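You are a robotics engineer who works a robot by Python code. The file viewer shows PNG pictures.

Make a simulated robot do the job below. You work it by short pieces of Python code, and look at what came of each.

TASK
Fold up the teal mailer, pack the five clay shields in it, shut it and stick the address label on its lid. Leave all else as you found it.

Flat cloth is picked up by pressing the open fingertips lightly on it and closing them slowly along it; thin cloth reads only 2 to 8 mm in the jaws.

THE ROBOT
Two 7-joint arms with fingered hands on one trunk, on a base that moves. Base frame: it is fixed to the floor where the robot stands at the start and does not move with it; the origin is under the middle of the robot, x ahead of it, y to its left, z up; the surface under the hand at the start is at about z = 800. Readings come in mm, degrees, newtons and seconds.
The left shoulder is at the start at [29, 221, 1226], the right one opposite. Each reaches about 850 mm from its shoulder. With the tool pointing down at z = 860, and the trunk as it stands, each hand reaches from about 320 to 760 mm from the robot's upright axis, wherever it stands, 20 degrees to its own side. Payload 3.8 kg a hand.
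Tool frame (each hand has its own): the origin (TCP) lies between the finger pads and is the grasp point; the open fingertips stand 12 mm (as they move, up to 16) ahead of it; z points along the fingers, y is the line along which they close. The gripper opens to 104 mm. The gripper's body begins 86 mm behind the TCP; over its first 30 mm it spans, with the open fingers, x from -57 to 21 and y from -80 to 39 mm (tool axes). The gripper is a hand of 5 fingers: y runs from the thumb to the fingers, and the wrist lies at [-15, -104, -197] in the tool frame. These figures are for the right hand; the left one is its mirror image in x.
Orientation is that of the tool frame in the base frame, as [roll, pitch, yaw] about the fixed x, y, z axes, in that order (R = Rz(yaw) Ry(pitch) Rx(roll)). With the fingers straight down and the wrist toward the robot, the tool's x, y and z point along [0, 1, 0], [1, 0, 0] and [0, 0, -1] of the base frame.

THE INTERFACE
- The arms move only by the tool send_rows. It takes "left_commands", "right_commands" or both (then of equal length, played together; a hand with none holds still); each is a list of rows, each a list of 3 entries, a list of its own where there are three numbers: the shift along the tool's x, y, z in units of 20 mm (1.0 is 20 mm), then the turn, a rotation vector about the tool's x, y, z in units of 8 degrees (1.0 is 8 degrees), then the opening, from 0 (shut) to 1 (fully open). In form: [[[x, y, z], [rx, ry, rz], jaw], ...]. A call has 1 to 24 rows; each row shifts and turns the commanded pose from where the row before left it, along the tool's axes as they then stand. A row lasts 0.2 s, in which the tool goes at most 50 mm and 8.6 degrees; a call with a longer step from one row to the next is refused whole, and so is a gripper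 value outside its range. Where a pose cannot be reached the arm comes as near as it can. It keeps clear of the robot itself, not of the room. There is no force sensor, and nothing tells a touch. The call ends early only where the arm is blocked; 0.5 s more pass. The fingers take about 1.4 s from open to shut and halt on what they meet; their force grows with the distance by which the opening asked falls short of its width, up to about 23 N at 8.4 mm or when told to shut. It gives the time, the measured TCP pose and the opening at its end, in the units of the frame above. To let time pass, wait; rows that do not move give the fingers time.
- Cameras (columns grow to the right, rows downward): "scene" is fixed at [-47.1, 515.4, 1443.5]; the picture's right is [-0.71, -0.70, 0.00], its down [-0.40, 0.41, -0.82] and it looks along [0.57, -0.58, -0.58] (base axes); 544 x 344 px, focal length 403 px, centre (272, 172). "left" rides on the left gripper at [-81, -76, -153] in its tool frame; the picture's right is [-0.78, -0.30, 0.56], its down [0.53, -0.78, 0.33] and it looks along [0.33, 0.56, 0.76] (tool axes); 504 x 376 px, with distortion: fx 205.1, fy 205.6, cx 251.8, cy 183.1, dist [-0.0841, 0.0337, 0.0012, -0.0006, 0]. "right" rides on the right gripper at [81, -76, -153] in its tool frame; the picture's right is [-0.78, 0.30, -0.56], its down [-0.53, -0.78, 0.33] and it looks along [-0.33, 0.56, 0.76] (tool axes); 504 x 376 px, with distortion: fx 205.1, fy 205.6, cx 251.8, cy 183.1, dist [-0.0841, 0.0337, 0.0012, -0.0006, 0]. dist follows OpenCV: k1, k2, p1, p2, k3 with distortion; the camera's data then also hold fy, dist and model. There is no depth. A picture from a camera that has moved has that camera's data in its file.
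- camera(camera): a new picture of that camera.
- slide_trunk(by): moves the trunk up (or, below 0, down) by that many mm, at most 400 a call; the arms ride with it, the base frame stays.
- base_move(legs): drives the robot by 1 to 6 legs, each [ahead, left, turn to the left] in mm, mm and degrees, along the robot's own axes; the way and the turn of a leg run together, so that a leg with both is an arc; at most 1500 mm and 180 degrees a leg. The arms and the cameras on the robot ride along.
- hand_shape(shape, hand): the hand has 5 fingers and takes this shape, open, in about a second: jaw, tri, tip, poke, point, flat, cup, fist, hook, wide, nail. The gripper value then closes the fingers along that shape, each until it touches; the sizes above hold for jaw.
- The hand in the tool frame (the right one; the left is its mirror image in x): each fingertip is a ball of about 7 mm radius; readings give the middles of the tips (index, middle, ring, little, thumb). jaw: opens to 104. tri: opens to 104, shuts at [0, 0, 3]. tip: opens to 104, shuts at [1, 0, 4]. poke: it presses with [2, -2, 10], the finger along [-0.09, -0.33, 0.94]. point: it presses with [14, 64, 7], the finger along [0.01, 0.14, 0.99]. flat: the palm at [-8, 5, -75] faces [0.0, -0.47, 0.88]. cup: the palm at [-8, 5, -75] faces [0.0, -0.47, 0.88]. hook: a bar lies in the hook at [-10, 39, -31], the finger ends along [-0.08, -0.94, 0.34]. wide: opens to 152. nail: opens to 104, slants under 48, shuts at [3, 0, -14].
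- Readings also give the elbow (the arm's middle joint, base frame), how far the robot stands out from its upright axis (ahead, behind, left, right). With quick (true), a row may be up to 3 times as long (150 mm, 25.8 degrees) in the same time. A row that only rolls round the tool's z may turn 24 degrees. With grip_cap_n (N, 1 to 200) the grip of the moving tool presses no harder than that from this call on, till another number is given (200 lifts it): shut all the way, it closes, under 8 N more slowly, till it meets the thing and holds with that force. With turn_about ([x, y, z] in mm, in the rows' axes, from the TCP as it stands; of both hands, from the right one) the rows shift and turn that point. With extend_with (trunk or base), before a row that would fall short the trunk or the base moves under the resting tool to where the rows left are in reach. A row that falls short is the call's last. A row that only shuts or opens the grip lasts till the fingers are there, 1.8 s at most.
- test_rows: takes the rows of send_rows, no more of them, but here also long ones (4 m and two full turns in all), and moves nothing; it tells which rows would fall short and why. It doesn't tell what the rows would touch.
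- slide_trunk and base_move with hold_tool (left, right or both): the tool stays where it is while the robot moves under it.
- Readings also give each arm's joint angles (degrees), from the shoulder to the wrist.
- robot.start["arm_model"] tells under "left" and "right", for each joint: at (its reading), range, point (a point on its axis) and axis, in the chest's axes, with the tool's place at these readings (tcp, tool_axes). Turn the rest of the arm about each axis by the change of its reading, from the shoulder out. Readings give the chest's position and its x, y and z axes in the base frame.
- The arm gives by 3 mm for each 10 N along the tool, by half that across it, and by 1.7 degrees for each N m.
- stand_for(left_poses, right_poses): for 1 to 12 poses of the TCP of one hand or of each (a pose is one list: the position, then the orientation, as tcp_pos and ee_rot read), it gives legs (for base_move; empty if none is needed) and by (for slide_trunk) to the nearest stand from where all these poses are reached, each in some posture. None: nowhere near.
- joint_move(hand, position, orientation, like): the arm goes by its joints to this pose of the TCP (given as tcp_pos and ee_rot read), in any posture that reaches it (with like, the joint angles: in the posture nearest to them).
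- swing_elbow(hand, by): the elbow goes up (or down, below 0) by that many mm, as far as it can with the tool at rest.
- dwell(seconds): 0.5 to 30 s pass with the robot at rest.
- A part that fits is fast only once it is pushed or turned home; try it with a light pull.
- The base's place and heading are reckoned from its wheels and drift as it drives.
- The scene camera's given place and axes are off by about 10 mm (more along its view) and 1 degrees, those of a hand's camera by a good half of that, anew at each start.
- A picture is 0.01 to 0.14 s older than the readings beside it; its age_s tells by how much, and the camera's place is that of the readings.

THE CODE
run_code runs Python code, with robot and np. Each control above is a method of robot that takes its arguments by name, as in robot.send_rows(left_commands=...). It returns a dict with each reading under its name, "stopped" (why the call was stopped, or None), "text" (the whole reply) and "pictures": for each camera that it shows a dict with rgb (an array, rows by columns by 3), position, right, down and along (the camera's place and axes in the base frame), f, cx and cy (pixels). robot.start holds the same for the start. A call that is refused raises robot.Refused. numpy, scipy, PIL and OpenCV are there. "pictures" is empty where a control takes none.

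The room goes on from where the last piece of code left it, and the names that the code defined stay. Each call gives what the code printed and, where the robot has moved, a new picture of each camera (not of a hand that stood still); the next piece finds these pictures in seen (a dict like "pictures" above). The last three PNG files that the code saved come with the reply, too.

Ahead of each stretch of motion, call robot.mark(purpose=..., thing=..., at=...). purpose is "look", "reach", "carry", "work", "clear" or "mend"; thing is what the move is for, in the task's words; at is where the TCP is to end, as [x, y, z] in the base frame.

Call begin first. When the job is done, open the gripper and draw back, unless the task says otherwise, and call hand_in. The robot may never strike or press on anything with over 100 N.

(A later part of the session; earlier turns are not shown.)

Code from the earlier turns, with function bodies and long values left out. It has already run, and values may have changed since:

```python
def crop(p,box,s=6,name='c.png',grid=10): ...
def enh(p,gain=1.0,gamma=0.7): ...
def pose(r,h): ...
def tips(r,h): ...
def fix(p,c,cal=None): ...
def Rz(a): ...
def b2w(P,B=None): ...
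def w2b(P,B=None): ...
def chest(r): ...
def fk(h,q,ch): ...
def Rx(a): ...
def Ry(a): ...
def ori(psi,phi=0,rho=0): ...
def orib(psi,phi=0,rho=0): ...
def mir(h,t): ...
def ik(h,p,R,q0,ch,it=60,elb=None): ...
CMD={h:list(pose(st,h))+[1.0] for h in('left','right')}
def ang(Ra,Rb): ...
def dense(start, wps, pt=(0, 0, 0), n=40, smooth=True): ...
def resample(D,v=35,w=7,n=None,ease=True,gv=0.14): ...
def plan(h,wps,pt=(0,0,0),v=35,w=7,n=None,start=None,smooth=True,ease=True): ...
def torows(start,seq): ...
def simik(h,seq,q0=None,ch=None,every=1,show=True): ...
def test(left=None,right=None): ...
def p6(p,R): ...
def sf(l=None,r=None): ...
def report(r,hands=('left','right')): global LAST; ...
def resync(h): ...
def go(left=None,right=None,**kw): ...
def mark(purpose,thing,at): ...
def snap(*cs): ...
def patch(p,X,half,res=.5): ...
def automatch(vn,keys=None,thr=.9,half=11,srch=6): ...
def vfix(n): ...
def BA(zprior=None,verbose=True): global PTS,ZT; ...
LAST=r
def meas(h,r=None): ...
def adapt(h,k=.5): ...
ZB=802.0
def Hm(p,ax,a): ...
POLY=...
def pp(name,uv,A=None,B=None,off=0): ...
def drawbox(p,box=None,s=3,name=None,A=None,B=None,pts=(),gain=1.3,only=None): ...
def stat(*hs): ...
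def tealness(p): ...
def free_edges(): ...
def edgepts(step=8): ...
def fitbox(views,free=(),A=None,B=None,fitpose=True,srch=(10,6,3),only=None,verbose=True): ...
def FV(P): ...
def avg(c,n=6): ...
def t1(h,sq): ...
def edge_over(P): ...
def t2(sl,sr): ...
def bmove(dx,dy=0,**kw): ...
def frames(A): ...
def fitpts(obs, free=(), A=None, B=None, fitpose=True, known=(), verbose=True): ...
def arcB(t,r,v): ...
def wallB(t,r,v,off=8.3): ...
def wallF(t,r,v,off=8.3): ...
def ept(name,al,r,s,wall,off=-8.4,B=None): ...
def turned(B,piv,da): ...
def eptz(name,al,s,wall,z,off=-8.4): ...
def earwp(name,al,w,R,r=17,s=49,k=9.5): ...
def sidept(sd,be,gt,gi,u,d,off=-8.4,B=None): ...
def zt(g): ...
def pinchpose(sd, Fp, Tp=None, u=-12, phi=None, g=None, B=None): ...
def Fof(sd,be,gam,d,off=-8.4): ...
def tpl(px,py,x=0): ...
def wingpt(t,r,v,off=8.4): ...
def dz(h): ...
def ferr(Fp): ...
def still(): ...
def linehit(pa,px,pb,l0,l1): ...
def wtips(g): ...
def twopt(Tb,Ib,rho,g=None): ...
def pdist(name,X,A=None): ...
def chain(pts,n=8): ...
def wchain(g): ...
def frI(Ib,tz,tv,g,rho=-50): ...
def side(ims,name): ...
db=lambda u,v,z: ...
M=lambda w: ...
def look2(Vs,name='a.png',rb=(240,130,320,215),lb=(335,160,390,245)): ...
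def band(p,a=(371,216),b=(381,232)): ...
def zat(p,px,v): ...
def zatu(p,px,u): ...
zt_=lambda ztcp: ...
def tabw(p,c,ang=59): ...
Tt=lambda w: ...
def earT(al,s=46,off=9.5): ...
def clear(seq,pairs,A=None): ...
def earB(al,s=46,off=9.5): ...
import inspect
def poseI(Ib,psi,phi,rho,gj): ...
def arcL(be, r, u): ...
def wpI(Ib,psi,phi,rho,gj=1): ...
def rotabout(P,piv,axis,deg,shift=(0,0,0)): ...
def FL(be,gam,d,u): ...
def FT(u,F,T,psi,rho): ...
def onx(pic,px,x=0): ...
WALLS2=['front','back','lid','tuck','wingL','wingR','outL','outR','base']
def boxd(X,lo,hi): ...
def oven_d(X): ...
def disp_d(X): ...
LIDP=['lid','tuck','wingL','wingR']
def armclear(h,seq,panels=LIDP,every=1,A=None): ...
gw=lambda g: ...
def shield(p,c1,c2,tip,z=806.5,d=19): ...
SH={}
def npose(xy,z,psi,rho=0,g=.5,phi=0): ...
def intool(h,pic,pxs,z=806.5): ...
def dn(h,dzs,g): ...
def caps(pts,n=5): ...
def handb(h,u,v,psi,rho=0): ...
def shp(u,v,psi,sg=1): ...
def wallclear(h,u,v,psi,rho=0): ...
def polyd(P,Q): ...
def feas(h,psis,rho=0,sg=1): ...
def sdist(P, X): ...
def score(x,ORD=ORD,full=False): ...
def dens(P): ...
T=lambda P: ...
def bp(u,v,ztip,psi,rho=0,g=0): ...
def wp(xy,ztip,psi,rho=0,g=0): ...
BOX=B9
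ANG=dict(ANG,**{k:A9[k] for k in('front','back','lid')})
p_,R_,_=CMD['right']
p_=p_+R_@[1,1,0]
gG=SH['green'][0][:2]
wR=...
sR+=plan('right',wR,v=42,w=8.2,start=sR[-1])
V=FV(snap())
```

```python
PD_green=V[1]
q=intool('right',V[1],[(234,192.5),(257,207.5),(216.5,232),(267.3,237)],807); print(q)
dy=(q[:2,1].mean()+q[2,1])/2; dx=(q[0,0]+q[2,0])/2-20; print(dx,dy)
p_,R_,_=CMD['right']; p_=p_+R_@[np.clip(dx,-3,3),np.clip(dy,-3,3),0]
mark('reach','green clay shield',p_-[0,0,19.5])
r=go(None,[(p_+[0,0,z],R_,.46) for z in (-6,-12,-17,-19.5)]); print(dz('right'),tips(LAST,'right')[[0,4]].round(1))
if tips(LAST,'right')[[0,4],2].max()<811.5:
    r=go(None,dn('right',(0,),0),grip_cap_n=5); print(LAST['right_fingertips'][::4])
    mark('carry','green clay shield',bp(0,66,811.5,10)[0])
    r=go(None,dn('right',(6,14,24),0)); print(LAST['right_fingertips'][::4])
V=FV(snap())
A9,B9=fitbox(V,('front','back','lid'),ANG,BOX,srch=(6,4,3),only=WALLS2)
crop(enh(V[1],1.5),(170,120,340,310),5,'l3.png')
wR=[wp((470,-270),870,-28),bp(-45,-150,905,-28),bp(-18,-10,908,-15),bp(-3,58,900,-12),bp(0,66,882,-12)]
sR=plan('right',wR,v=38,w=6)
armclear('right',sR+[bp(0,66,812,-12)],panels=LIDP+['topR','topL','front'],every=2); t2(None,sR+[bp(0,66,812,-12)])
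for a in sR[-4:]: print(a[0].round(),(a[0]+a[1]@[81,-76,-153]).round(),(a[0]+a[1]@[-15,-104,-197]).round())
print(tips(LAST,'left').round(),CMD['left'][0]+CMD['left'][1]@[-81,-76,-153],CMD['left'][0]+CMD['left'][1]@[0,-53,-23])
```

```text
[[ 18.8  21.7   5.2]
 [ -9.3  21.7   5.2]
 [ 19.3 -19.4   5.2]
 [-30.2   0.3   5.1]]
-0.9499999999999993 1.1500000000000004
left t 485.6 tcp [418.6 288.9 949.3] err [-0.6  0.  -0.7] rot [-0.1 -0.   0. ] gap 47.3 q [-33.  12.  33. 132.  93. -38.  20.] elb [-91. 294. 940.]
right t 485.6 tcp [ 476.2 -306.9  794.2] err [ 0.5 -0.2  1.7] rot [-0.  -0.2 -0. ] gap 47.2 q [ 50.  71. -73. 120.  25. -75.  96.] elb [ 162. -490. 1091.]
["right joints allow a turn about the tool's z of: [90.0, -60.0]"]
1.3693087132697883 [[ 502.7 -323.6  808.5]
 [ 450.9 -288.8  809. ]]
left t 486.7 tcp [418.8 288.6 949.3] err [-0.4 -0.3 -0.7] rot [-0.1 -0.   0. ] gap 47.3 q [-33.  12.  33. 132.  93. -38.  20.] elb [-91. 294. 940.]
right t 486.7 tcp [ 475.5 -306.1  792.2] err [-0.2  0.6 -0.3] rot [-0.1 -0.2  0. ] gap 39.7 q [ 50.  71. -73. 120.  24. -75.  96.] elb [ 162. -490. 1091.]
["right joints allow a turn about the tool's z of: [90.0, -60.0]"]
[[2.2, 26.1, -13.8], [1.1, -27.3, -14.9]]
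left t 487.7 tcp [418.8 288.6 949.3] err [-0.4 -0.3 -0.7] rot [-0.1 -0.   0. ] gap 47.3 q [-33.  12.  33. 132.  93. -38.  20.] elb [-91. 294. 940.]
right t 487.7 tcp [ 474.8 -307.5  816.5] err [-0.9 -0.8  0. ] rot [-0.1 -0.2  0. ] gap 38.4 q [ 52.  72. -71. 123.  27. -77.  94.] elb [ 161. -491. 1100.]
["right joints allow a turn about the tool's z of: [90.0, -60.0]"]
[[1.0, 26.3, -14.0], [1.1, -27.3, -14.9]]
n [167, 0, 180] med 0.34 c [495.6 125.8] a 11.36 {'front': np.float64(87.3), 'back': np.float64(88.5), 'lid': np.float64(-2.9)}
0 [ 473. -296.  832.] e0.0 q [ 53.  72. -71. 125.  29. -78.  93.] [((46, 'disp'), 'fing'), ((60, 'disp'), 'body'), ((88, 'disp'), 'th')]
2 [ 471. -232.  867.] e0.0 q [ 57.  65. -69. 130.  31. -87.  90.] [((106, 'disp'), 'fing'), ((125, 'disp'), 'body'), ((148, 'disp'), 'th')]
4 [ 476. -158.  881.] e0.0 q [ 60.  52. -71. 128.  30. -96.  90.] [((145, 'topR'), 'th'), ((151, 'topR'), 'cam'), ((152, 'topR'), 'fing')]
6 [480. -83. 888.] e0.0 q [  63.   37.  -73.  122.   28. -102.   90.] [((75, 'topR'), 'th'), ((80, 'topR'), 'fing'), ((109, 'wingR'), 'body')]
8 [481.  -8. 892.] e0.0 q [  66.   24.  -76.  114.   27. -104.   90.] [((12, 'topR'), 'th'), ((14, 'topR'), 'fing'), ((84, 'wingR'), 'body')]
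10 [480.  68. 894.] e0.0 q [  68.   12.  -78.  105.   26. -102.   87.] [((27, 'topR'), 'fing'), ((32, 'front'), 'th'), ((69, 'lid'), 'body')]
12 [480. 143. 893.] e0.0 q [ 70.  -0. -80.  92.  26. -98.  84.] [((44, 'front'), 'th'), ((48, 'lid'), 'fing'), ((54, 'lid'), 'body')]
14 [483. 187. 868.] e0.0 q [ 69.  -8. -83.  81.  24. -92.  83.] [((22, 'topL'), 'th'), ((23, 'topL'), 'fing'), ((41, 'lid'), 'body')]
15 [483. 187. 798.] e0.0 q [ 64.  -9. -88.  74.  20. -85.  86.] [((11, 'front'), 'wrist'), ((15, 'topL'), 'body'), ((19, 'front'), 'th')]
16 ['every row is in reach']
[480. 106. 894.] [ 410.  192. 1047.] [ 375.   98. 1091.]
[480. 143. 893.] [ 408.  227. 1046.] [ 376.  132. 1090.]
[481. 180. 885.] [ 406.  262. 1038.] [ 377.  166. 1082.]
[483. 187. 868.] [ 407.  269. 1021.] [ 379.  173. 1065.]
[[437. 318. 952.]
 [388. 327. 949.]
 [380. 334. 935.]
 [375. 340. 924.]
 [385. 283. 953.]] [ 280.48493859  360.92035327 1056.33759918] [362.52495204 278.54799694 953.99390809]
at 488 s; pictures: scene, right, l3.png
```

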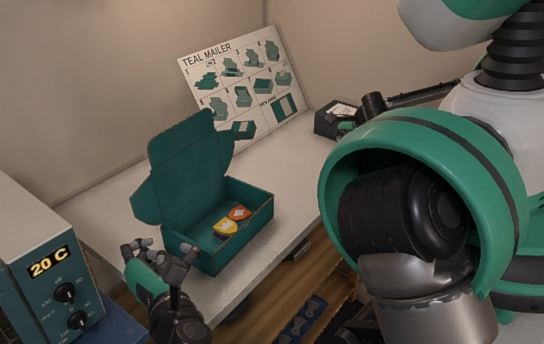

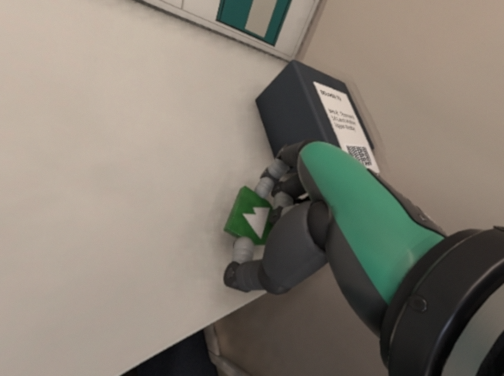

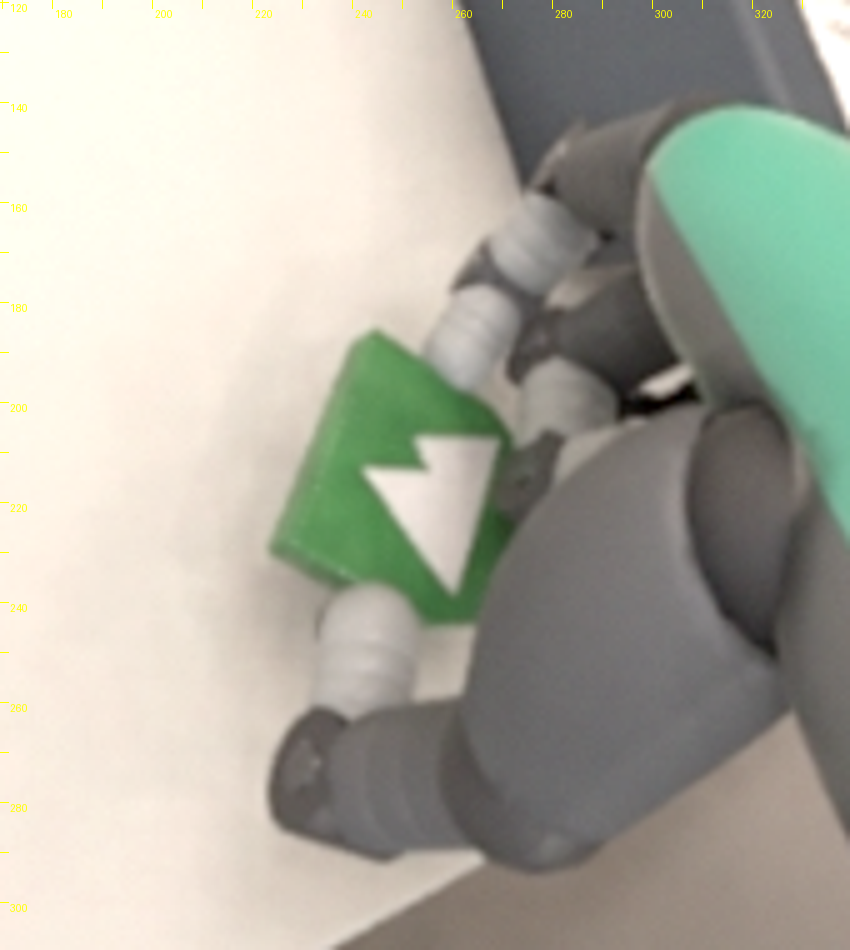

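```python
print(wallclear('right',0,61,22))
BOX=dict(c=np.array([495.7,124,0]),a=11.4)
wR=[wp((470,-270),870,-25),bp(-45,-150,908,-10),bp(-16,-10,908,14),bp(-3,54,900,22),bp(0,61,882,22)]
sR=plan('right',wR,v=38,w=6); t2(None,sR+[bp(0,61,812,22)])
mark('carry','green clay shield',bp(0,61,811.5,22)[0])
r=go(None,sR)
V=FV(snap())
A9,B9=fitbox(V,('front','back','lid'),ANG,BOX,srch=(6,4,3),only=WALLS2)
drawbox(V[1],(100,40,400,376),3,'l3.png',A9,B9,gain=2,only=['base','front','back','topL','inL'])
```

```text
5.509931276122728
17 ['every row is in reach']
left t 491.4 tcp [418.8 288.4 949.3] err [-0.4 -0.5 -0.7] rot [-0.1 -0.   0. ] gap 47.3 q [-33.  12.  33. 132.  93. -38.  21.] elb [-91. 294. 940.]
right t 491.4 tcp [484.1 184.  870.5] err [0.5 0.2 2.5] rot [ 0.1 -0.3  0. ] gap 38.4 q [ 70.   3. -82.  89.  35. -72.  53.] elb [ 337. -208. 1048.]
["right joints allow a turn about the tool's z of: [70.0, -100.0]"]
n [156, 76, 161] med 0.61 c [496.8 124.7] a 11.15 {'front': np.float64(87.1), 'back': np.float64(87.4), 'lid': np.float64(-1.2)}
at 491 s; pictures: scene, right, l3.png
```

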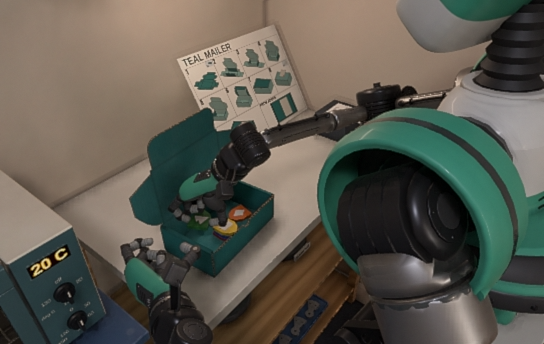

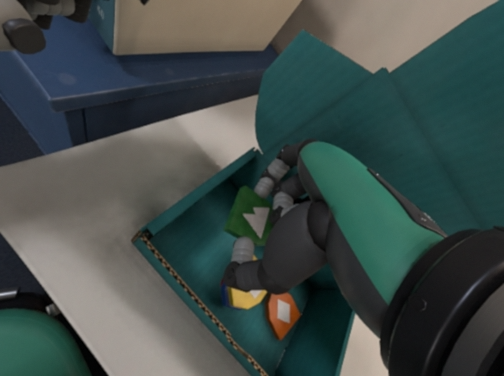

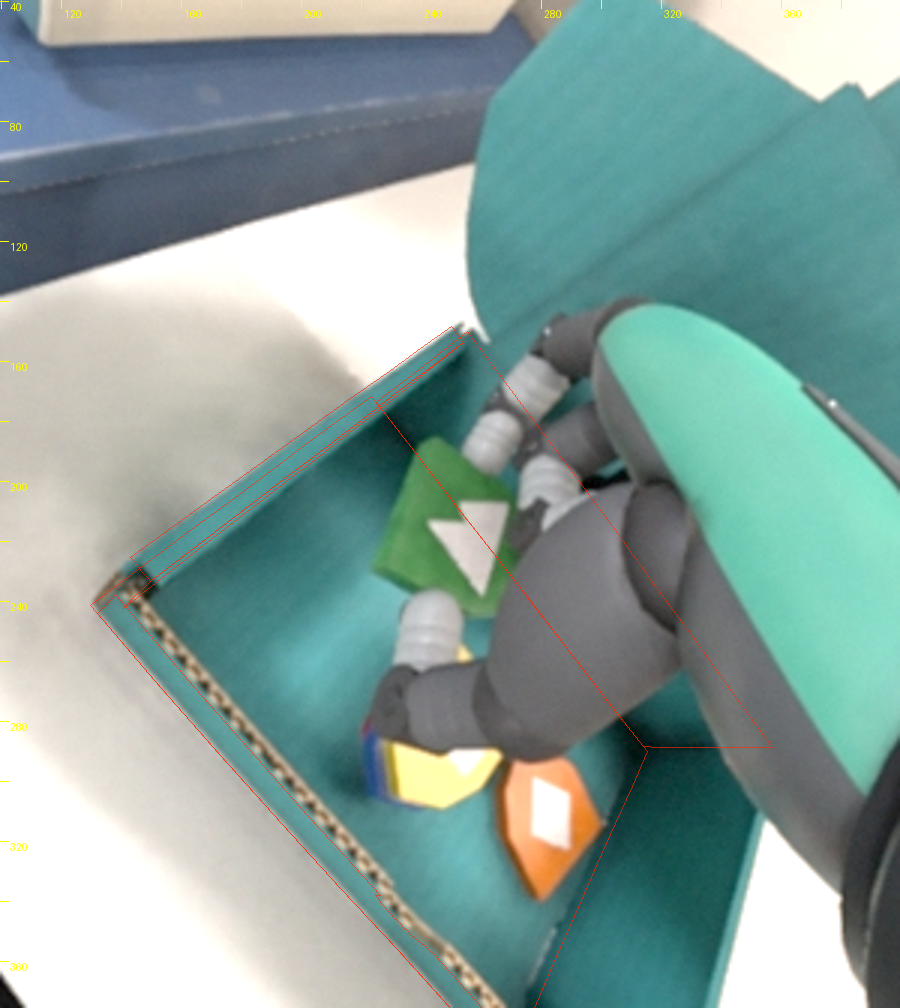

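```python
BOX=dict(c=np.array([496.3,124.4,0]),a=11.25)
sR=plan('right',[bp(0,60.5,830,22)],n=3,ease=False)+[bp(0,60.5,z,22) for z in (820,814,811.2)]
mark('carry','green clay shield',sR[-1][0])
r=go(None,sR); print(dz('right'),tips(LAST,'right')[[0,4]].round(1))
if tips(LAST,'right')[[0,4],2].max()<814.5:
    mark('clear','green clay shield',CMD['right'][0]+[0,0,90])
    r=go(None,dn('right',(0,),.46))
V=FV(snap())
crop(enh(V[1],2.2),(130,100,360,340),4,'l3.png')
```

```text
left t 492.8 tcp [418.9 288.8 949.2] err [-0.3 -0.1 -0.8] rot [-0.1 -0.   0. ] gap 47.3 q [-33.  12.  33. 132.  93. -38.  21.] elb [-91. 294. 940.]
right t 492.8 tcp [484.1 184.3 797.5] err [-0.4  0.6  0.3] rot [ 0.1 -0.3  0.2] gap 38.4 q [ 64.   2. -86.  83.  28. -64.  54.] elb [ 318. -206. 1020.]
["right joints allow a turn about the tool's z of: [60.0, -90.0]"]
0.3656282976381817 [[505.4 199.6 811.6]
 [460.6 170.2 812.3]]
left t 494.1 tcp [418.8 288.7 949.2] err [-0.4 -0.2 -0.8] rot [-0.1 -0.   0. ] gap 47.3 q [-33.  12.  33. 132.  93. -38.  21.] elb [-91. 294. 940.]
right t 494.1 tcp [484.3 183.5 798. ] err [-0.2 -0.2  0.8] rot [-0.3  0.1  0.1] gap 46.8 q [ 64.   2. -85.  83.  29. -65.  53.] elb [ 322. -204. 1019.]
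["right joints allow a turn about the tool's z of: [60.0, -90.0]"]
at 494 s; pictures: scene, right, l3.png
```

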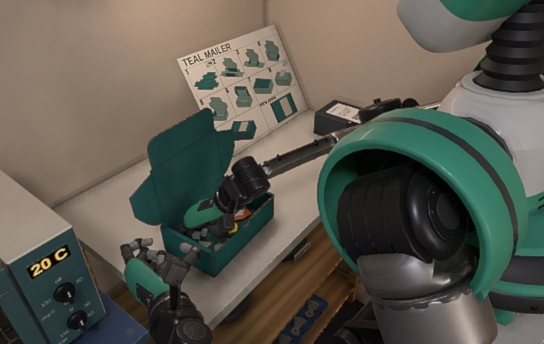

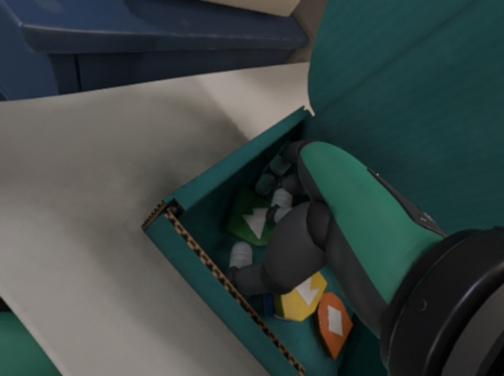

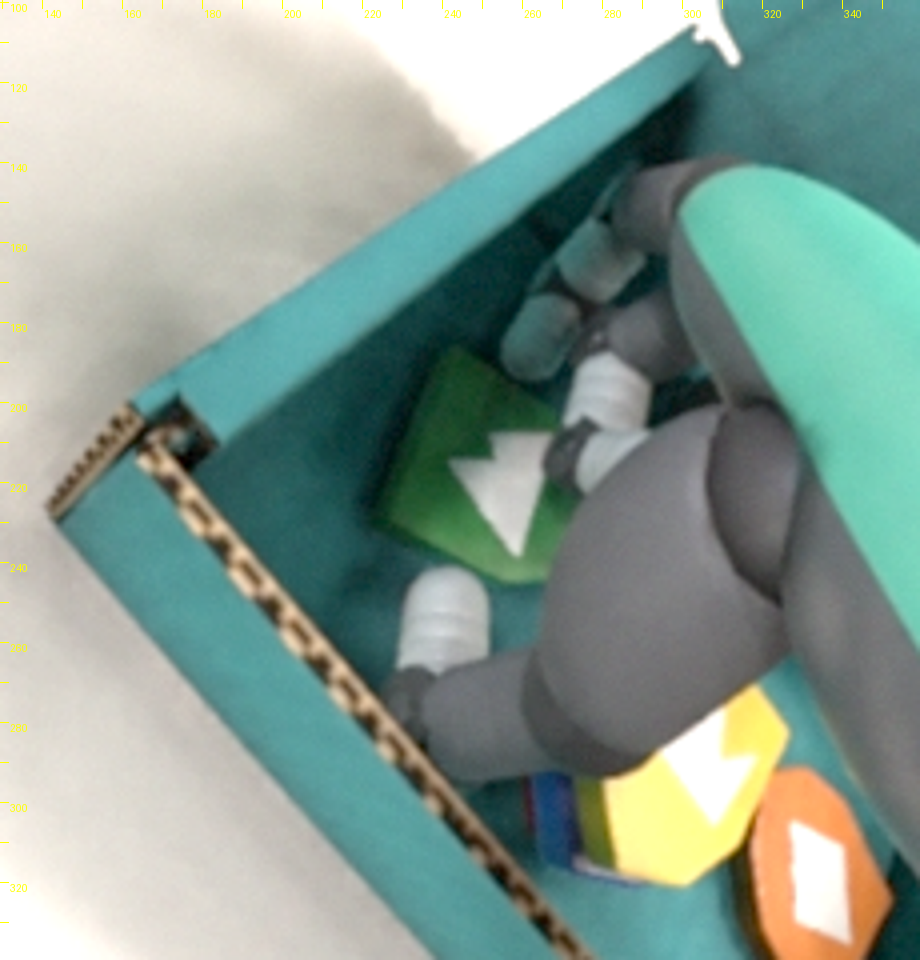

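```python
A9,B9=fitbox(V,('front','back','lid','tuck','wingL','wingR'),ANG,BOX,srch=(6,4,3),only=WALLS2); BOX=B9; ANG=A9
print(POLY['wingL'],POLY['tuck'],POLY['lid'])
for r_ in (66.5,196.5,257): print(w2b(pp('lid' if r_<200 else 'tuck',(r_+67,0))).round(1))
TP=np.array([1,0,4.])
def Hh(A=None):
    b=np.radians((A or ANG)['back']); return np.array([67+66.5*np.cos(b),ZB+66.5*np.sin(b)])
def lidpt(th,s,dep,v):
    t=np.radians(th); H=Hh(); return np.array([H[0]-s*np.cos(t)-dep*np.sin(t),v,H[1]+s*np.sin(t)-dep*np.cos(t)])
def tuckpt(th,tau,d,off,v):
    t=np.radians(tau); return lidpt(th,130+d*np.cos(t)-off*np.sin(t),d*np.sin(t)+off*np.cos(t),v)
def wingp(sg,th,f,s=95,w=43,off=0):
    t=np.radians(f); return lidpt(th,s,w*np.sin(t)+off*np.cos(t),sg*(97+w*np.cos(t)-off*np.sin(t)))
def PT(Pb,R,g,pt=TP): return (b2w(Pb)-R@np.array(pt,float),R,g)
def wingpose(sg,th,f,a,rho,g=0,s=95,w=43): return PT(wingp(sg,th,f,s,w),orib(sg*a,0,-sg*rho),g,TP*[-sg,1,1])
TH0=180-ANG['back']-ANG['lid']; print('theta0',TH0,lidpt(TH0,130,0,0))
seqR=[PT(tuckpt(TH0,0,95,0,-20),orib(0,10,0),.5),PT(tuckpt(TH0,0,49,0,-20),orib(0,10,0),0),PT(tuckpt(TH0,60,49,0,-20),orib(0,45,0),0),PT(tuckpt(TH0,118,49,0,-20),orib(0,55,0),0)]
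for sg,h in((-1,'right'),(1,'left')):
    seq=[wingpose(sg,TH0,0,15,65),wingpose(sg,TH0,45,48,62),wingpose(sg,TH0,92,58,58),wingpose(sg,45,92,58,68)]
    if sg<0: seq=[bp(0,60,890,22)]+seqR+seq+[PT(lidpt(45,115,-8.4,0),orib(-10,0,15),0),PT(lidpt(0,115,-8.4,0),orib(-10,0,15),0)]
    else: seq+=[PT(tuckpt(45,65,35,-8.4,15),orib(50,0,-58),0),PT(tuckpt(20,110,30,-8.4,15),orib(50,0,-58),0)]
    simik(h,seq)
    print([l[:170] for l in robot.test_rows(**{h+'_commands':torows(CMD[h],seq[:7])})['text'].split('\n') if 'fingertips' not in l])
```

```text
n [136, 49, 160] med 0.44 c [496.4 124.9] a 11.04 {'front': np.float64(87.2), 'back': np.float64(86.7), 'lid': np.float64(-0.3), 'tuck': np.float64(2.6), 'wingL': np.float64(1.6), 'wingR': np.float64(-0.7)}
[(137, 97), (141, 113), (153, 128), (170, 141), (191, 155), (237, 155), (257, 97)] [(263.5, -92), (305, -92), (318, -87), (324, -74), (324, 74), (318, 87), (305, 92), (263.5, 92)] [(133.5, -97), (263.5, -97), (263.5, 97), (133.5, 97)]
[ 70.8  -0.  868.4]
[ 79.   -0.  998.1]
[  80.1    0.  1058.6]
theta0 93.6076163636635 [ 79.0241743    0.         998.13118597]
0 [485. 184. 876.] q [ 70.   3. -80.  90.  35. -73.  52.] e0.0 elb [ 338. -207. 1046.] wr [ 406.  114. 1073.]
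1 [ 583.  120. 1097.] q [ 89.   3. -65.  86.  37. -91.  58.] e0.0 elb [ 365. -212. 1145.] wr [ 452.   79. 1273.]
2 [ 580.  120. 1051.] q [ 84.   5. -68.  89.  34. -89.  61.] e0.0 elb [ 362. -221. 1121.] wr [ 449.   79. 1227.]
3 [ 535.  111. 1028.] q [ 76.  16. -88. 115. -11. -87.  84.] e0.0 elb [ 345. -273. 1074.] wr [ 329.   55. 1094.]
4 [531. 110. 980.] q [ 72.  16. -98. 111. -30. -87.  95.] e0.0 elb [ 333. -273. 1047.] wr [ 317.   53. 1008.]
5 [598.  -2. 964.] q [ 78.  50. -90. 103.  32. -12. 119.] e0.0 elb [ 273. -424. 1105.] wr [ 481. -179. 1034.]
6 [564.   6. 966.] q [ 44.  36. -61. 122.  -6. -67. 135.] e0.0 elb [ 238. -371.  982.] wr [ 372.  -76. 1045.]
7 [545.  35. 967.] q [ 45.  23. -65. 120. -14. -87. 135.] e0.0 elb [ 258. -311.  963.] wr [ 346.   -8. 1059.]
8 [486.  23. 906.] q [ 33.  31. -74. 123. -36. -79. 153.] e0.0 elb [ 198. -348.  939.] wr [276. -29. 966.]
9 [492. 122. 959.] q [ 70.  12. -70. 107.  32. -90.  84.] e0.0 elb [ 338. -256. 1051.] wr [ 389.   55. 1146.]
10 [453. 114. 880.] q [ 62.  17. -78. 112.  23. -86.  90.] e0.0 elb [ 314. -276. 1014.] wr [ 350.   47. 1067.]
['every row is in reach']
0 [543. 281. 964.] q [ -7.  39.  17. 118.  70. -42.  48.] e0.0 elb [ 49. 414. 951.] wr [ 368.  401. 1034.]
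1 [514. 261. 966.] q [-11.  13.   7. 141.  -1. -57.  89.] e0.0 elb [ 14. 291. 893.] wr [ 305.  265. 1045.]
2 [508. 227. 967.] q [ -8.   2.  -7. 142. -27. -68.  93.] e0.0 elb [ 31. 229. 882.] wr [ 307.  192. 1059.]
3 [448. 215. 906.] q [-34.  -1.  -8. 141. -44. -36. 115.] e0.0 elb [-92. 212. 930.] wr [235. 185. 966.]
4 [435. 130. 959.] q [-31. -20. -28. 141. -60. -45.  94.] e35.7 elb [-70. 108. 944.] wr [ 248.   87. 1025.]
5 [432. 130. 886.] q [-36. -12. -20. 140. -45. -39.  94.] e0.0 elb [-98. 151. 945.] wr [228. 123. 978.]
['left hand would fall short: row 5, 6 (row 5: joint 4 at its end (1 is at the shoulder); short by 75.0 mm and 10.0 degrees; another posture of the arm reaches the last pos']
at 494 s; pictures: scene
```

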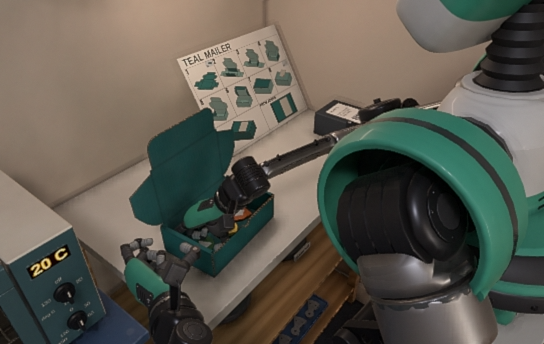

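```python
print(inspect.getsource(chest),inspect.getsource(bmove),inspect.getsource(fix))
c0_=chest(LAST)
for off in ((-90,0,0),(-10,0,90),(-70,40,0)):
    ch=(c0_[0]+np.array(off),c0_[1]); print(off)
    for sg,h in((-1,'right'),(1,'left')):
        seq=[wingpose(sg,TH0,0,15,65),wingpose(sg,TH0,45,48,62),wingpose(sg,TH0,92,58,58),wingpose(sg,45,92,58,68)]
        if sg<0: seq=[bp(0,60,890,22)]+seqR[:1]+seq
        else: seq+=[PT(tuckpt(45,65,35,-8.4,15),orib(42,0,-58),0),PT(tuckpt(20,110,30,-8.4,15),orib(42,0,-58),0)]
        simik(h,seq,ch=ch)
```

```text
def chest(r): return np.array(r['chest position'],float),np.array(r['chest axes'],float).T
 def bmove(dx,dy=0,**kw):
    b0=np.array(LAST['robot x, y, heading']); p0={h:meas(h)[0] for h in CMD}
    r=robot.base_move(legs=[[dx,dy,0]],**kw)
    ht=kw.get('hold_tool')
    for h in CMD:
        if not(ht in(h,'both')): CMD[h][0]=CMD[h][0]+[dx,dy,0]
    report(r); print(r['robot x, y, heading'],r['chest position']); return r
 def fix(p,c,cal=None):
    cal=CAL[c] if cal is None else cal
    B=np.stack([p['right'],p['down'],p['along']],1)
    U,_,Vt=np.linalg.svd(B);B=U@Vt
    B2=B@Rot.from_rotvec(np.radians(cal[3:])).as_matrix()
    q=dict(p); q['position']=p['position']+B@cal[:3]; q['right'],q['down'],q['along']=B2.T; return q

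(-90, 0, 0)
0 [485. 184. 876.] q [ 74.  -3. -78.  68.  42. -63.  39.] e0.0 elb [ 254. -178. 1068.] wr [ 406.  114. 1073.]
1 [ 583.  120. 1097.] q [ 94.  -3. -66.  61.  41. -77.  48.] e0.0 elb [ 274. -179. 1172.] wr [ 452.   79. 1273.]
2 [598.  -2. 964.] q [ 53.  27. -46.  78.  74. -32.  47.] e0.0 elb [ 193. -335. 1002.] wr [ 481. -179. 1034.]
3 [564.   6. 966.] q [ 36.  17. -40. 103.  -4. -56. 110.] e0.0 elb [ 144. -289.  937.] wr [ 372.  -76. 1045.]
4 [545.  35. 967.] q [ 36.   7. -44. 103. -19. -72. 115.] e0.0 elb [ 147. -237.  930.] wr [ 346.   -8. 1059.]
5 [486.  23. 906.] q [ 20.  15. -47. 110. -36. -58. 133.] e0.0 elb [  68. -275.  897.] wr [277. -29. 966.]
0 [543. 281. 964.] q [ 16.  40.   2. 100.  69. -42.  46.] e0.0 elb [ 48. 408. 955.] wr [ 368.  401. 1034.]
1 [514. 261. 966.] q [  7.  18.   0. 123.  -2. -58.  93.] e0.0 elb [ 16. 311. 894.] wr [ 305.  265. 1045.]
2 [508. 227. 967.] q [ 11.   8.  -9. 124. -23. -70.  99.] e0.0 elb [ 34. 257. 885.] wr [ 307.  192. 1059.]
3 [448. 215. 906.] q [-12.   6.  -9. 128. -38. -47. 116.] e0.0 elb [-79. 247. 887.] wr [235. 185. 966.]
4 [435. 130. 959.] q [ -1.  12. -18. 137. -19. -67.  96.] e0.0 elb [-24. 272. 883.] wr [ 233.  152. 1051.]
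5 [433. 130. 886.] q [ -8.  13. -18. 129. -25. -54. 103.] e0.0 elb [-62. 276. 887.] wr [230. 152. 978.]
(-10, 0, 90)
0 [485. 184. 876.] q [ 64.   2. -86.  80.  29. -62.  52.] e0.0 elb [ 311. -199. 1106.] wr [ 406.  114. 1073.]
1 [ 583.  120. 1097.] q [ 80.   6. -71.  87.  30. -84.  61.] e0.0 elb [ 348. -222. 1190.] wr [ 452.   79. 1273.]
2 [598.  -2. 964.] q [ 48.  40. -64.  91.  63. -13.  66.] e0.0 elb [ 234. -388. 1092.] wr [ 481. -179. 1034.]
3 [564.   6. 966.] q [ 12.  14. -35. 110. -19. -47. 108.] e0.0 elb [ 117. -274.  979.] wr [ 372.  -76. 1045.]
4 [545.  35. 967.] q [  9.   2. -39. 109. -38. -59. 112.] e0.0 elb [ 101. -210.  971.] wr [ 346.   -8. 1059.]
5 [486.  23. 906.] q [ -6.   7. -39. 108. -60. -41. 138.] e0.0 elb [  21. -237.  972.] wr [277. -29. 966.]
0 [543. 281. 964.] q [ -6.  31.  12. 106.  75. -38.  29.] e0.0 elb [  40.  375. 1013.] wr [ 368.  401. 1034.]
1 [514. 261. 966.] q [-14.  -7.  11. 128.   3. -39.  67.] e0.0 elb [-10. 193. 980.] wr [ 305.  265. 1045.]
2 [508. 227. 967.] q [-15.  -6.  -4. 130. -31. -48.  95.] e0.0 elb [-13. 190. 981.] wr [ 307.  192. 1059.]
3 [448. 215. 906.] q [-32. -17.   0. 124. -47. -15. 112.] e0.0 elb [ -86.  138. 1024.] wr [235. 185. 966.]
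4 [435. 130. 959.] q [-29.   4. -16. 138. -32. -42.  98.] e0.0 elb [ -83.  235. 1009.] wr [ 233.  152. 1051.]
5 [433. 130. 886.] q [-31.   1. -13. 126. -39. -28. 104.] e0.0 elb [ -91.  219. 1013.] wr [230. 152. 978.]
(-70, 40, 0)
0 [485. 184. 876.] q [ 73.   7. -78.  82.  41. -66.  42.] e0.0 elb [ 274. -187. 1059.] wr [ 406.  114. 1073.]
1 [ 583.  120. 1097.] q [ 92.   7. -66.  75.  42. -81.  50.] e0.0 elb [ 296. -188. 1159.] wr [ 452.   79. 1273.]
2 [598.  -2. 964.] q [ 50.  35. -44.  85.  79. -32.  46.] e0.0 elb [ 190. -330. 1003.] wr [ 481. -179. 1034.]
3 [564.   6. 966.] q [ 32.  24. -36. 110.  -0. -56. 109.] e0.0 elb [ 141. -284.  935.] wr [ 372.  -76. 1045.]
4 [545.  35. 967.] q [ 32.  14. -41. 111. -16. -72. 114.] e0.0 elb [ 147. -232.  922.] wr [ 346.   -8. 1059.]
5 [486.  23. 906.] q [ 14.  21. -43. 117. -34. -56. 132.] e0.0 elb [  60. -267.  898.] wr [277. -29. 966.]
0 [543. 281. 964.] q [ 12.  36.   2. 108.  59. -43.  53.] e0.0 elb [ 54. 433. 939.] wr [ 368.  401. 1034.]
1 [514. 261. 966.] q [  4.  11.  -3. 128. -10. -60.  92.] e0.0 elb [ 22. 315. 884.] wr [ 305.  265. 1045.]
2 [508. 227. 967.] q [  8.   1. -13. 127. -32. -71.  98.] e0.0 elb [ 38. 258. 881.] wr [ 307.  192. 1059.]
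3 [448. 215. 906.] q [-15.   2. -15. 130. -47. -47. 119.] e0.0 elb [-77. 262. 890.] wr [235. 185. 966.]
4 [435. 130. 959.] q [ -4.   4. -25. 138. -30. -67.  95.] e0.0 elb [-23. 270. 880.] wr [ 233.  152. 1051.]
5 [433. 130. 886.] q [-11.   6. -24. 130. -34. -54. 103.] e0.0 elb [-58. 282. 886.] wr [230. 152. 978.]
at 494 s; pictures: none, as the robot has not moved
```

```python
wR=[bp(0,60.5,850,22,0,.46),bp(-1,58,895,21,0,.46),(b2w((-8,30,985)),orib(12,5,0),.6),(b2w((15,-5,1062)),orib(4,9,0),.8),(b2w((70,-20,1086)),orib(0,10,0),1)]
sR=dn('right',(7,),.46); sR+=plan('right',wR,v=36,w=7,start=sR[-1])
armclear('right',sR,every=1); t2(None,sR)
```

```text
0 [484. 184. 804.] e0.0 q [ 65.   3. -85.  84.  29. -65.  53.] [((18, 'lid'), 'fing'), ((25, 'lid'), 'body'), ((73, 'lid'), 'wrist')]
1 [485. 184. 821.] e0.0 q [ 66.   3. -84.  85.  30. -67.  53.] [((17, 'lid'), 'fing'), ((26, 'lid'), 'body'), ((73, 'lid'), 'wrist')]
2 [485. 184. 855.] e0.0 q [ 68.   3. -82.  88.  33. -71.  53.] [((16, 'lid'), 'fing'), ((28, 'lid'), 'body'), ((76, 'lid'), 'wrist')]
3 [484. 181. 888.] e0.0 q [ 71.   3. -80.  91.  34. -76.  54.] [((20, 'lid'), 'fing'), ((32, 'lid'), 'body'), ((80, 'tuck'), 'wrist')]
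4 [484. 174. 921.] e0.0 q [ 73.   4. -78.  95.  34. -80.  57.] [((24, 'lid'), 'fing'), ((40, 'tuck'), 'body'), ((87, 'tuck'), 'wrist')]
5 [483. 164. 954.] e0.0 q [ 75.   5. -75.  99.  34. -85.  59.] [((28, 'lid'), 'fing'), ((47, 'tuck'), 'body'), ((95, 'tuck'), 'wrist')]
6 [483. 153. 986.] e0.0 q [ 77.   6. -73. 102.  35. -89.  62.] [((32, 'tuck'), 'fing'), ((55, 'tuck'), 'body'), ((108, 'tuck'), 'wrist')]
7 [ 488.  141. 1016.] e0.0 q [ 79.   7. -71. 104.  35. -93.  63.] [((29, 'tuck'), 'fing'), ((68, 'tuck'), 'body'), ((114, 'tuck'), 'th')]
8 [ 500.  128. 1045.] e0.0 q [ 81.   7. -68. 104.  36. -95.  63.] [((19, 'tuck'), 'fing'), ((82, 'tuck'), 'body'), ((109, 'tuck'), 'th')]
9 [ 522.  121. 1069.] e0.0 q [ 84.   7. -66. 101.  36. -96.  63.] [((8, 'tuck'), 'fing'), ((92, 'tuck'), 'body'), ((94, 'tuck'), 'th')]
10 [ 552.  119. 1082.] e0.0 q [ 86.   5. -65.  94.  36. -94.  61.] [((33, 'tuck'), 'fing'), ((71, 'tuck'), 'th'), ((93, 'tuck'), 'body')]
11 [ 569.  119. 1086.] e0.0 q [ 87.   5. -65.  91.  36. -93.  60.] [((50, 'tuck'), 'fing'), ((58, 'tuck'), 'th'), ((93, 'tuck'), 'body')]
12 ['every row is in reach']
at 494 s; pictures: scene
```

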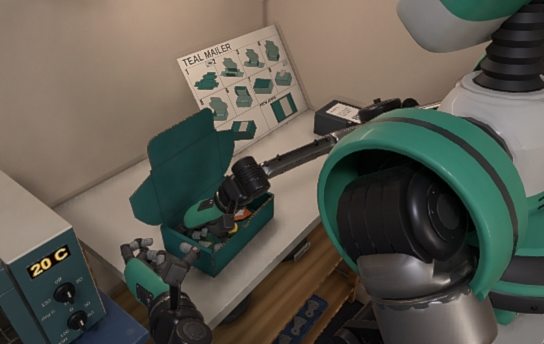

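```python
wR=[bp(0,60.5,850,22,0,.46),bp(-1,58,895,21,0,.46),(b2w((-10,30,990)),orib(12,5,0),.46),(b2w((8,-5,1070)),orib(4,9,0),.6),(b2w((70,-20,1088)),orib(0,10,0),1)]
sR=dn('right',(7,),.46); sR+=plan('right',wR,v=36,w=7,start=sR[-1])
mark('reach','tuck flap of the mailer lid',sR[-1][0])
r=go(None,sR,grip_cap_n=200)
r=bmove(-90,hold_tool='both')
for h in ('right','left'):
    r=robot.hand_shape(shape='tip',hand=h); CMD[h][2]=1
report(r); print(LAST['right_fingertips'],LAST['left_fingertips'])
V=FV(snap())
A9,B9=fitbox(V,('front','back','lid','tuck','wingL','wingR'),ANG,BOX,srch=(6,4,3),only=WALLS2)
side([drawbox(V[1],(100,100,420,376),3,None,A9,B9,gain=1.6,only=WALLS2),drawbox(V[0],(180,100,440,376),3,None,A9,B9,gain=1.6,only=WALLS2)],'l3.png')
```

```text
left t 497.8 tcp [418.8 288.7 949.2] err [-0.4 -0.2 -0.8] rot [-0.1 -0.   0. ] gap 47.3 q [-33.  12.  33. 132.  93. -38.  21.] elb [-91. 294. 940.]
right t 497.8 tcp [ 568.5  117.5 1088.1] err [-0.5 -1.2  0.1] rot [-0.1 -0.1 -0.1] gap 96.9 q [ 87.   4. -65.  90.  36. -93.  60.] elb [ 365. -218. 1136.]
["right joints allow a turn about the tool's z of: [80.0, -120.0]"]
left t 500.5 tcp [423.3 287.9 949. ] err [ 4.1 -1.  -1. ] rot [-0.2  0.  -0.2] gap 47.3 q [-16.  21.  23. 121.  80. -35.  33.] elb [-94. 337. 914.]
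right t 500.5 tcp [ 571.7  116.2 1087.7] err [ 2.7 -2.5 -0.3] rot [ 0.  -0.2 -0.3] gap 96.9 q [ 91.  -2. -65.  67.  38. -80.  49.] elb [ 274. -193. 1158.]
[-57.5, -0.3, -0.6] [-53.4, -0.5, 1176.2]
left t 502.9 tcp [422.8 287.9 949.2] err [ 3.6 -1.  -0.8] rot [-0.2  0.  -0.2] gap 92.2 q [-16.  21.  23. 121.  80. -35.  33.] elb [-94. 337. 914.]
right t 502.9 tcp [ 571.2  116.2 1087.9] err [ 2.2 -2.5 -0.1] rot [ 0.  -0.2 -0.3] gap 96.9 q [ 91.  -1. -65.  67.  38. -80.  49.] elb [ 274. -193. 1158.]
[[1.2, 56.9, 2.8], [-9.3, -3.8, -46.5], [-25.1, -6.7, -56.2], [-35.4, -7.5, -61.7], [-0.7, -59.2, 2.4]] [[-0.5, 57.0, 3.0], [9.0, -4.1, -48.3], [24.5, -6.9, -55.8], [36.5, -7.8, -61.4], [-0.1, -58.5, 1.6]]
n [158, 57, 183] med 0.56 c [495.1 123.7] a 11.12 {'front': np.float64(86.9), 'back': np.float64(86.9), 'lid': np.float64(-0.4), 'tuck': np.float64(0.1), 'wingL': np.float64(-0.6), 'wingR': np.float64(-0.1)}
at 504 s; pictures: scene, right, left, l3.png
```

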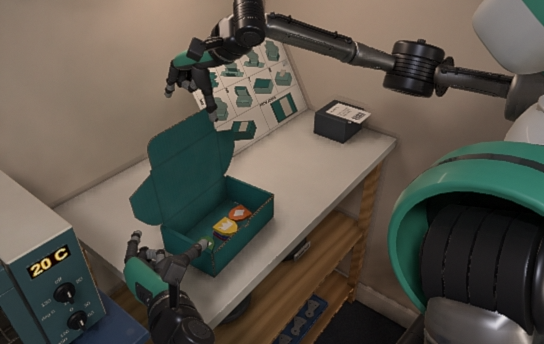

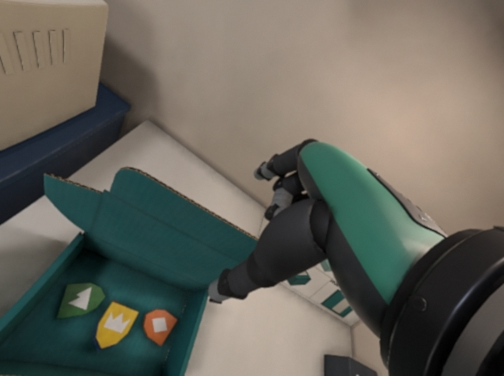

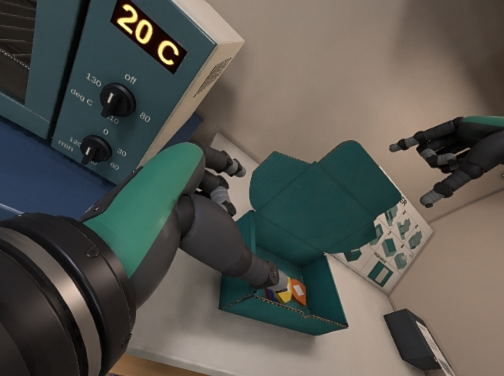

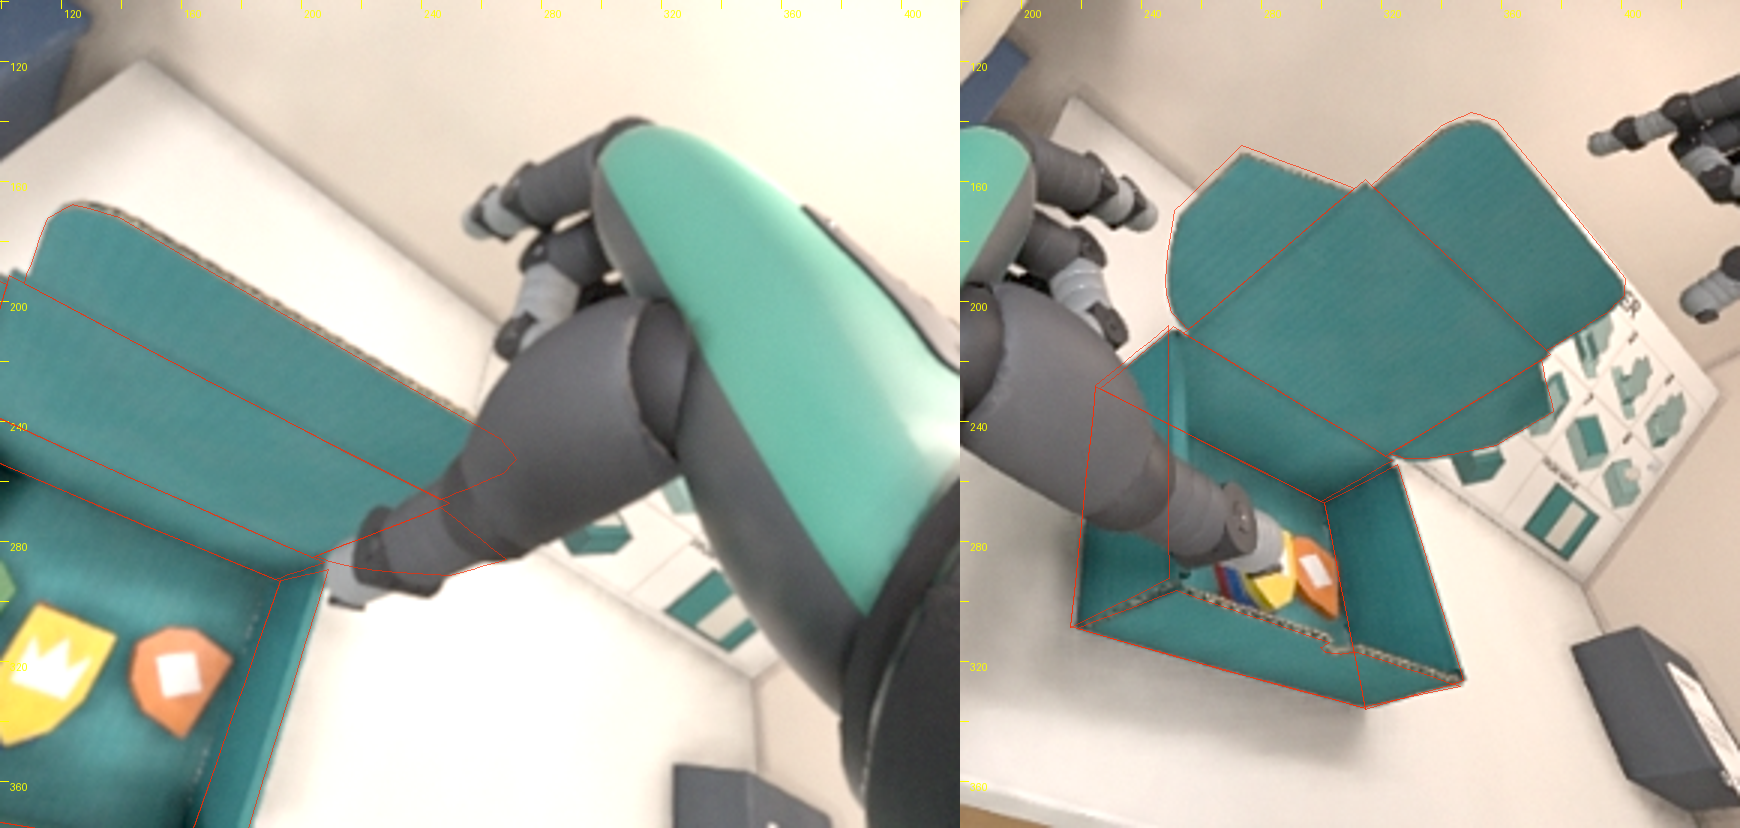

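```python
QO=Rz(-0.29); tO=np.array([419,289,0])+[4,-.8,0]-QO@np.array([419,289,0])
for h in CMD: CMD[h][0]=QO@CMD[h][0]+tO; CMD[h][1]=QO@CMD[h][1]
def FV(P):
    out=[]
    for c,p in P.items():
        q=fix(p,c)
        if c=='scene':
            q['position']=QO@q['position']+tO
            for k in('right','down','along'): q[k]=QO@q[k]
        out.append(q)
    return out
V=FV(snap()); stat()
fitbox(V[:2],('front','back'),ANG,BOX,srch=(6,4,3),only=WALLS2); fitbox(V[2:],('front','back'),ANG,BOX,srch=(6,4,3),only=WALLS2)
A9,B9=fitbox(V,('front','back','lid','tuck','wingL','wingR'),ANG,BOX,srch=(6,4,3),only=WALLS2); BOX=B9; ANG=A9
side([drawbox(V[1],(20,130,340,376),3,None,A9,B9,gain=1.6,only=WALLS2),drawbox(V[0],(180,100,440,376),3,None,A9,B9,gain=1.6,only=WALLS2)],'l3.png')
TH0=180-ANG['back']-ANG['lid']; print(TH0,w2b(pp('tuck',(324,0))))
```

```text
left defl [-0.6 -0.2 -0.8] tips [[12.8, 192.9, 949.0], [-63.5, 218.0, 948.6], [-94.6, 150.4, 949.2]] tool [[-0.5, 57.0, 3.0], [9.0, -4.1, -48.3], [-0.1, -58.5, 1.6]]
right defl [-0.9 -1.2  0.3] tips [[128.2, -22.0, 1095.2], [59.7, -32.1, 1133.0], [13.9, -23.2, 1075.1]] tool [[1.2, 56.9, 2.8], [-9.3, -3.8, -46.5], [-0.7, -59.2, 2.4]]
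n [160, 56] med 0.57 c [495.  122.6] a 11.09 {'front': np.float64(87.4), 'back': np.float64(86.2)}
n [178] med 0.21 c [498.2 124.8] a 10.73 {'front': np.float64(87.2), 'back': np.float64(86.4)}
n [161, 56, 180] med 0.77 c [495.3 123.5] a 11.07 {'front': np.float64(87.4), 'back': np.float64(86.8), 'lid': np.float64(-0.2), 'tuck': np.float64(-0.3), 'wingL': np.float64(-0.1), 'wingR': np.float64(-1.0)}
93.40075221242947 [  82.2832647   -0.        1058.5441415]
at 507 s; pictures: l3.png
```

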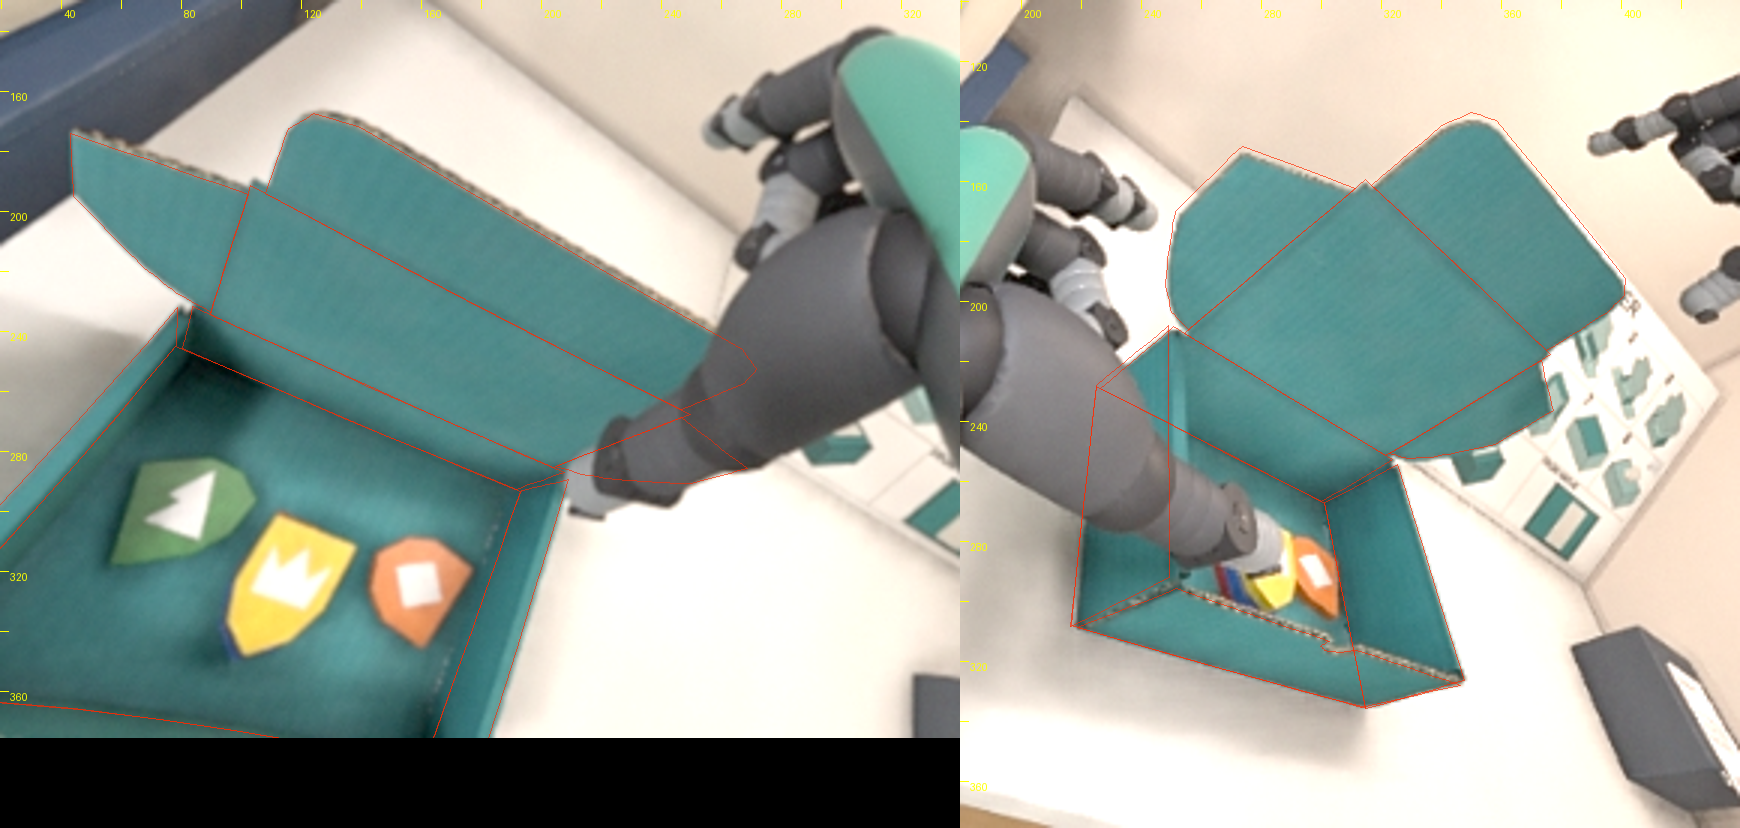

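```python
QO=Rz(-0.05); tO=np.array([0.3,-2.2,0])
V=FV(snap()); fitbox(V[2:],('front','back'),ANG,BOX,srch=(6,4,3),only=WALLS2)
A9,B9=fitbox(V,('front','back','lid','tuck','wingL','wingR'),ANG,BOX,srch=(6,4,3),only=WALLS2); BOX=B9; ANG=A9; TH0=180-ANG['back']-ANG['lid']
VT=-15
sR=plan('right',[PT(tuckpt(TH0,0,70,0,VT),orib(0,10,0),.45),PT(tuckpt(TH0,0,47.5,0,VT),orib(0,10,0),.2)],v=14,w=5)
mark('reach','tuck flap of the mailer lid',sR[-1][0])
r=go(None,sR+[(sR[-1][0],sR[-1][1],0)],grip_cap_n=18); stat('right')
V=FV(snap())
side([crop(enh(V[1],1.6),(170,120,340,310),5,None),crop(enh(V[0],1.8),(300,110,440,260),6,None)],'l3.png')
```

```text
n [177] med 0.17 c [495.5 123.4] a 11.03 {'front': np.float64(87.1), 'back': np.float64(86.9)}
n [157, 56, 178] med 0.29 c [495.1 123.1] a 11.11 {'front': np.float64(87.1), 'back': np.float64(86.7), 'lid': np.float64(0.1), 'tuck': np.float64(-0.6), 'wingL': np.float64(-0.1), 'wingR': np.float64(-0.5)}
left t 513.3 tcp [422.9 287.9 949.1] err [-0.3 -0.2 -0.9] rot [-0.2  0.   0.1] gap 91.2 q [-16.  21.  24. 121.  80. -35.  34.] elb [-94. 337. 914.]
right t 513.3 tcp [ 576.7  121.2 1049.2] err [-0.1 -1.6 -0.3] rot [-0.1 -0.1  0.2] gap 0.0 q [ 90.  -1. -70.  66.  38. -75.  52.] elb [ 275. -190. 1147.]
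["right joints allow a turn about the tool's z of: [50.0, -70.0]"]
right defl [-0.6 -1.2  0.5] tips [[84.4, -15.9, 1045.8], [67.7, -26.3, 1095.3], [73.1, -16.9, 1045.0]] tool [[1.6, 4.0, 4.2], [-8.8, -3.8, -47.5], [0.7, -7.3, 3.0]]
at 515 s; pictures: scene, right, l3.png
```

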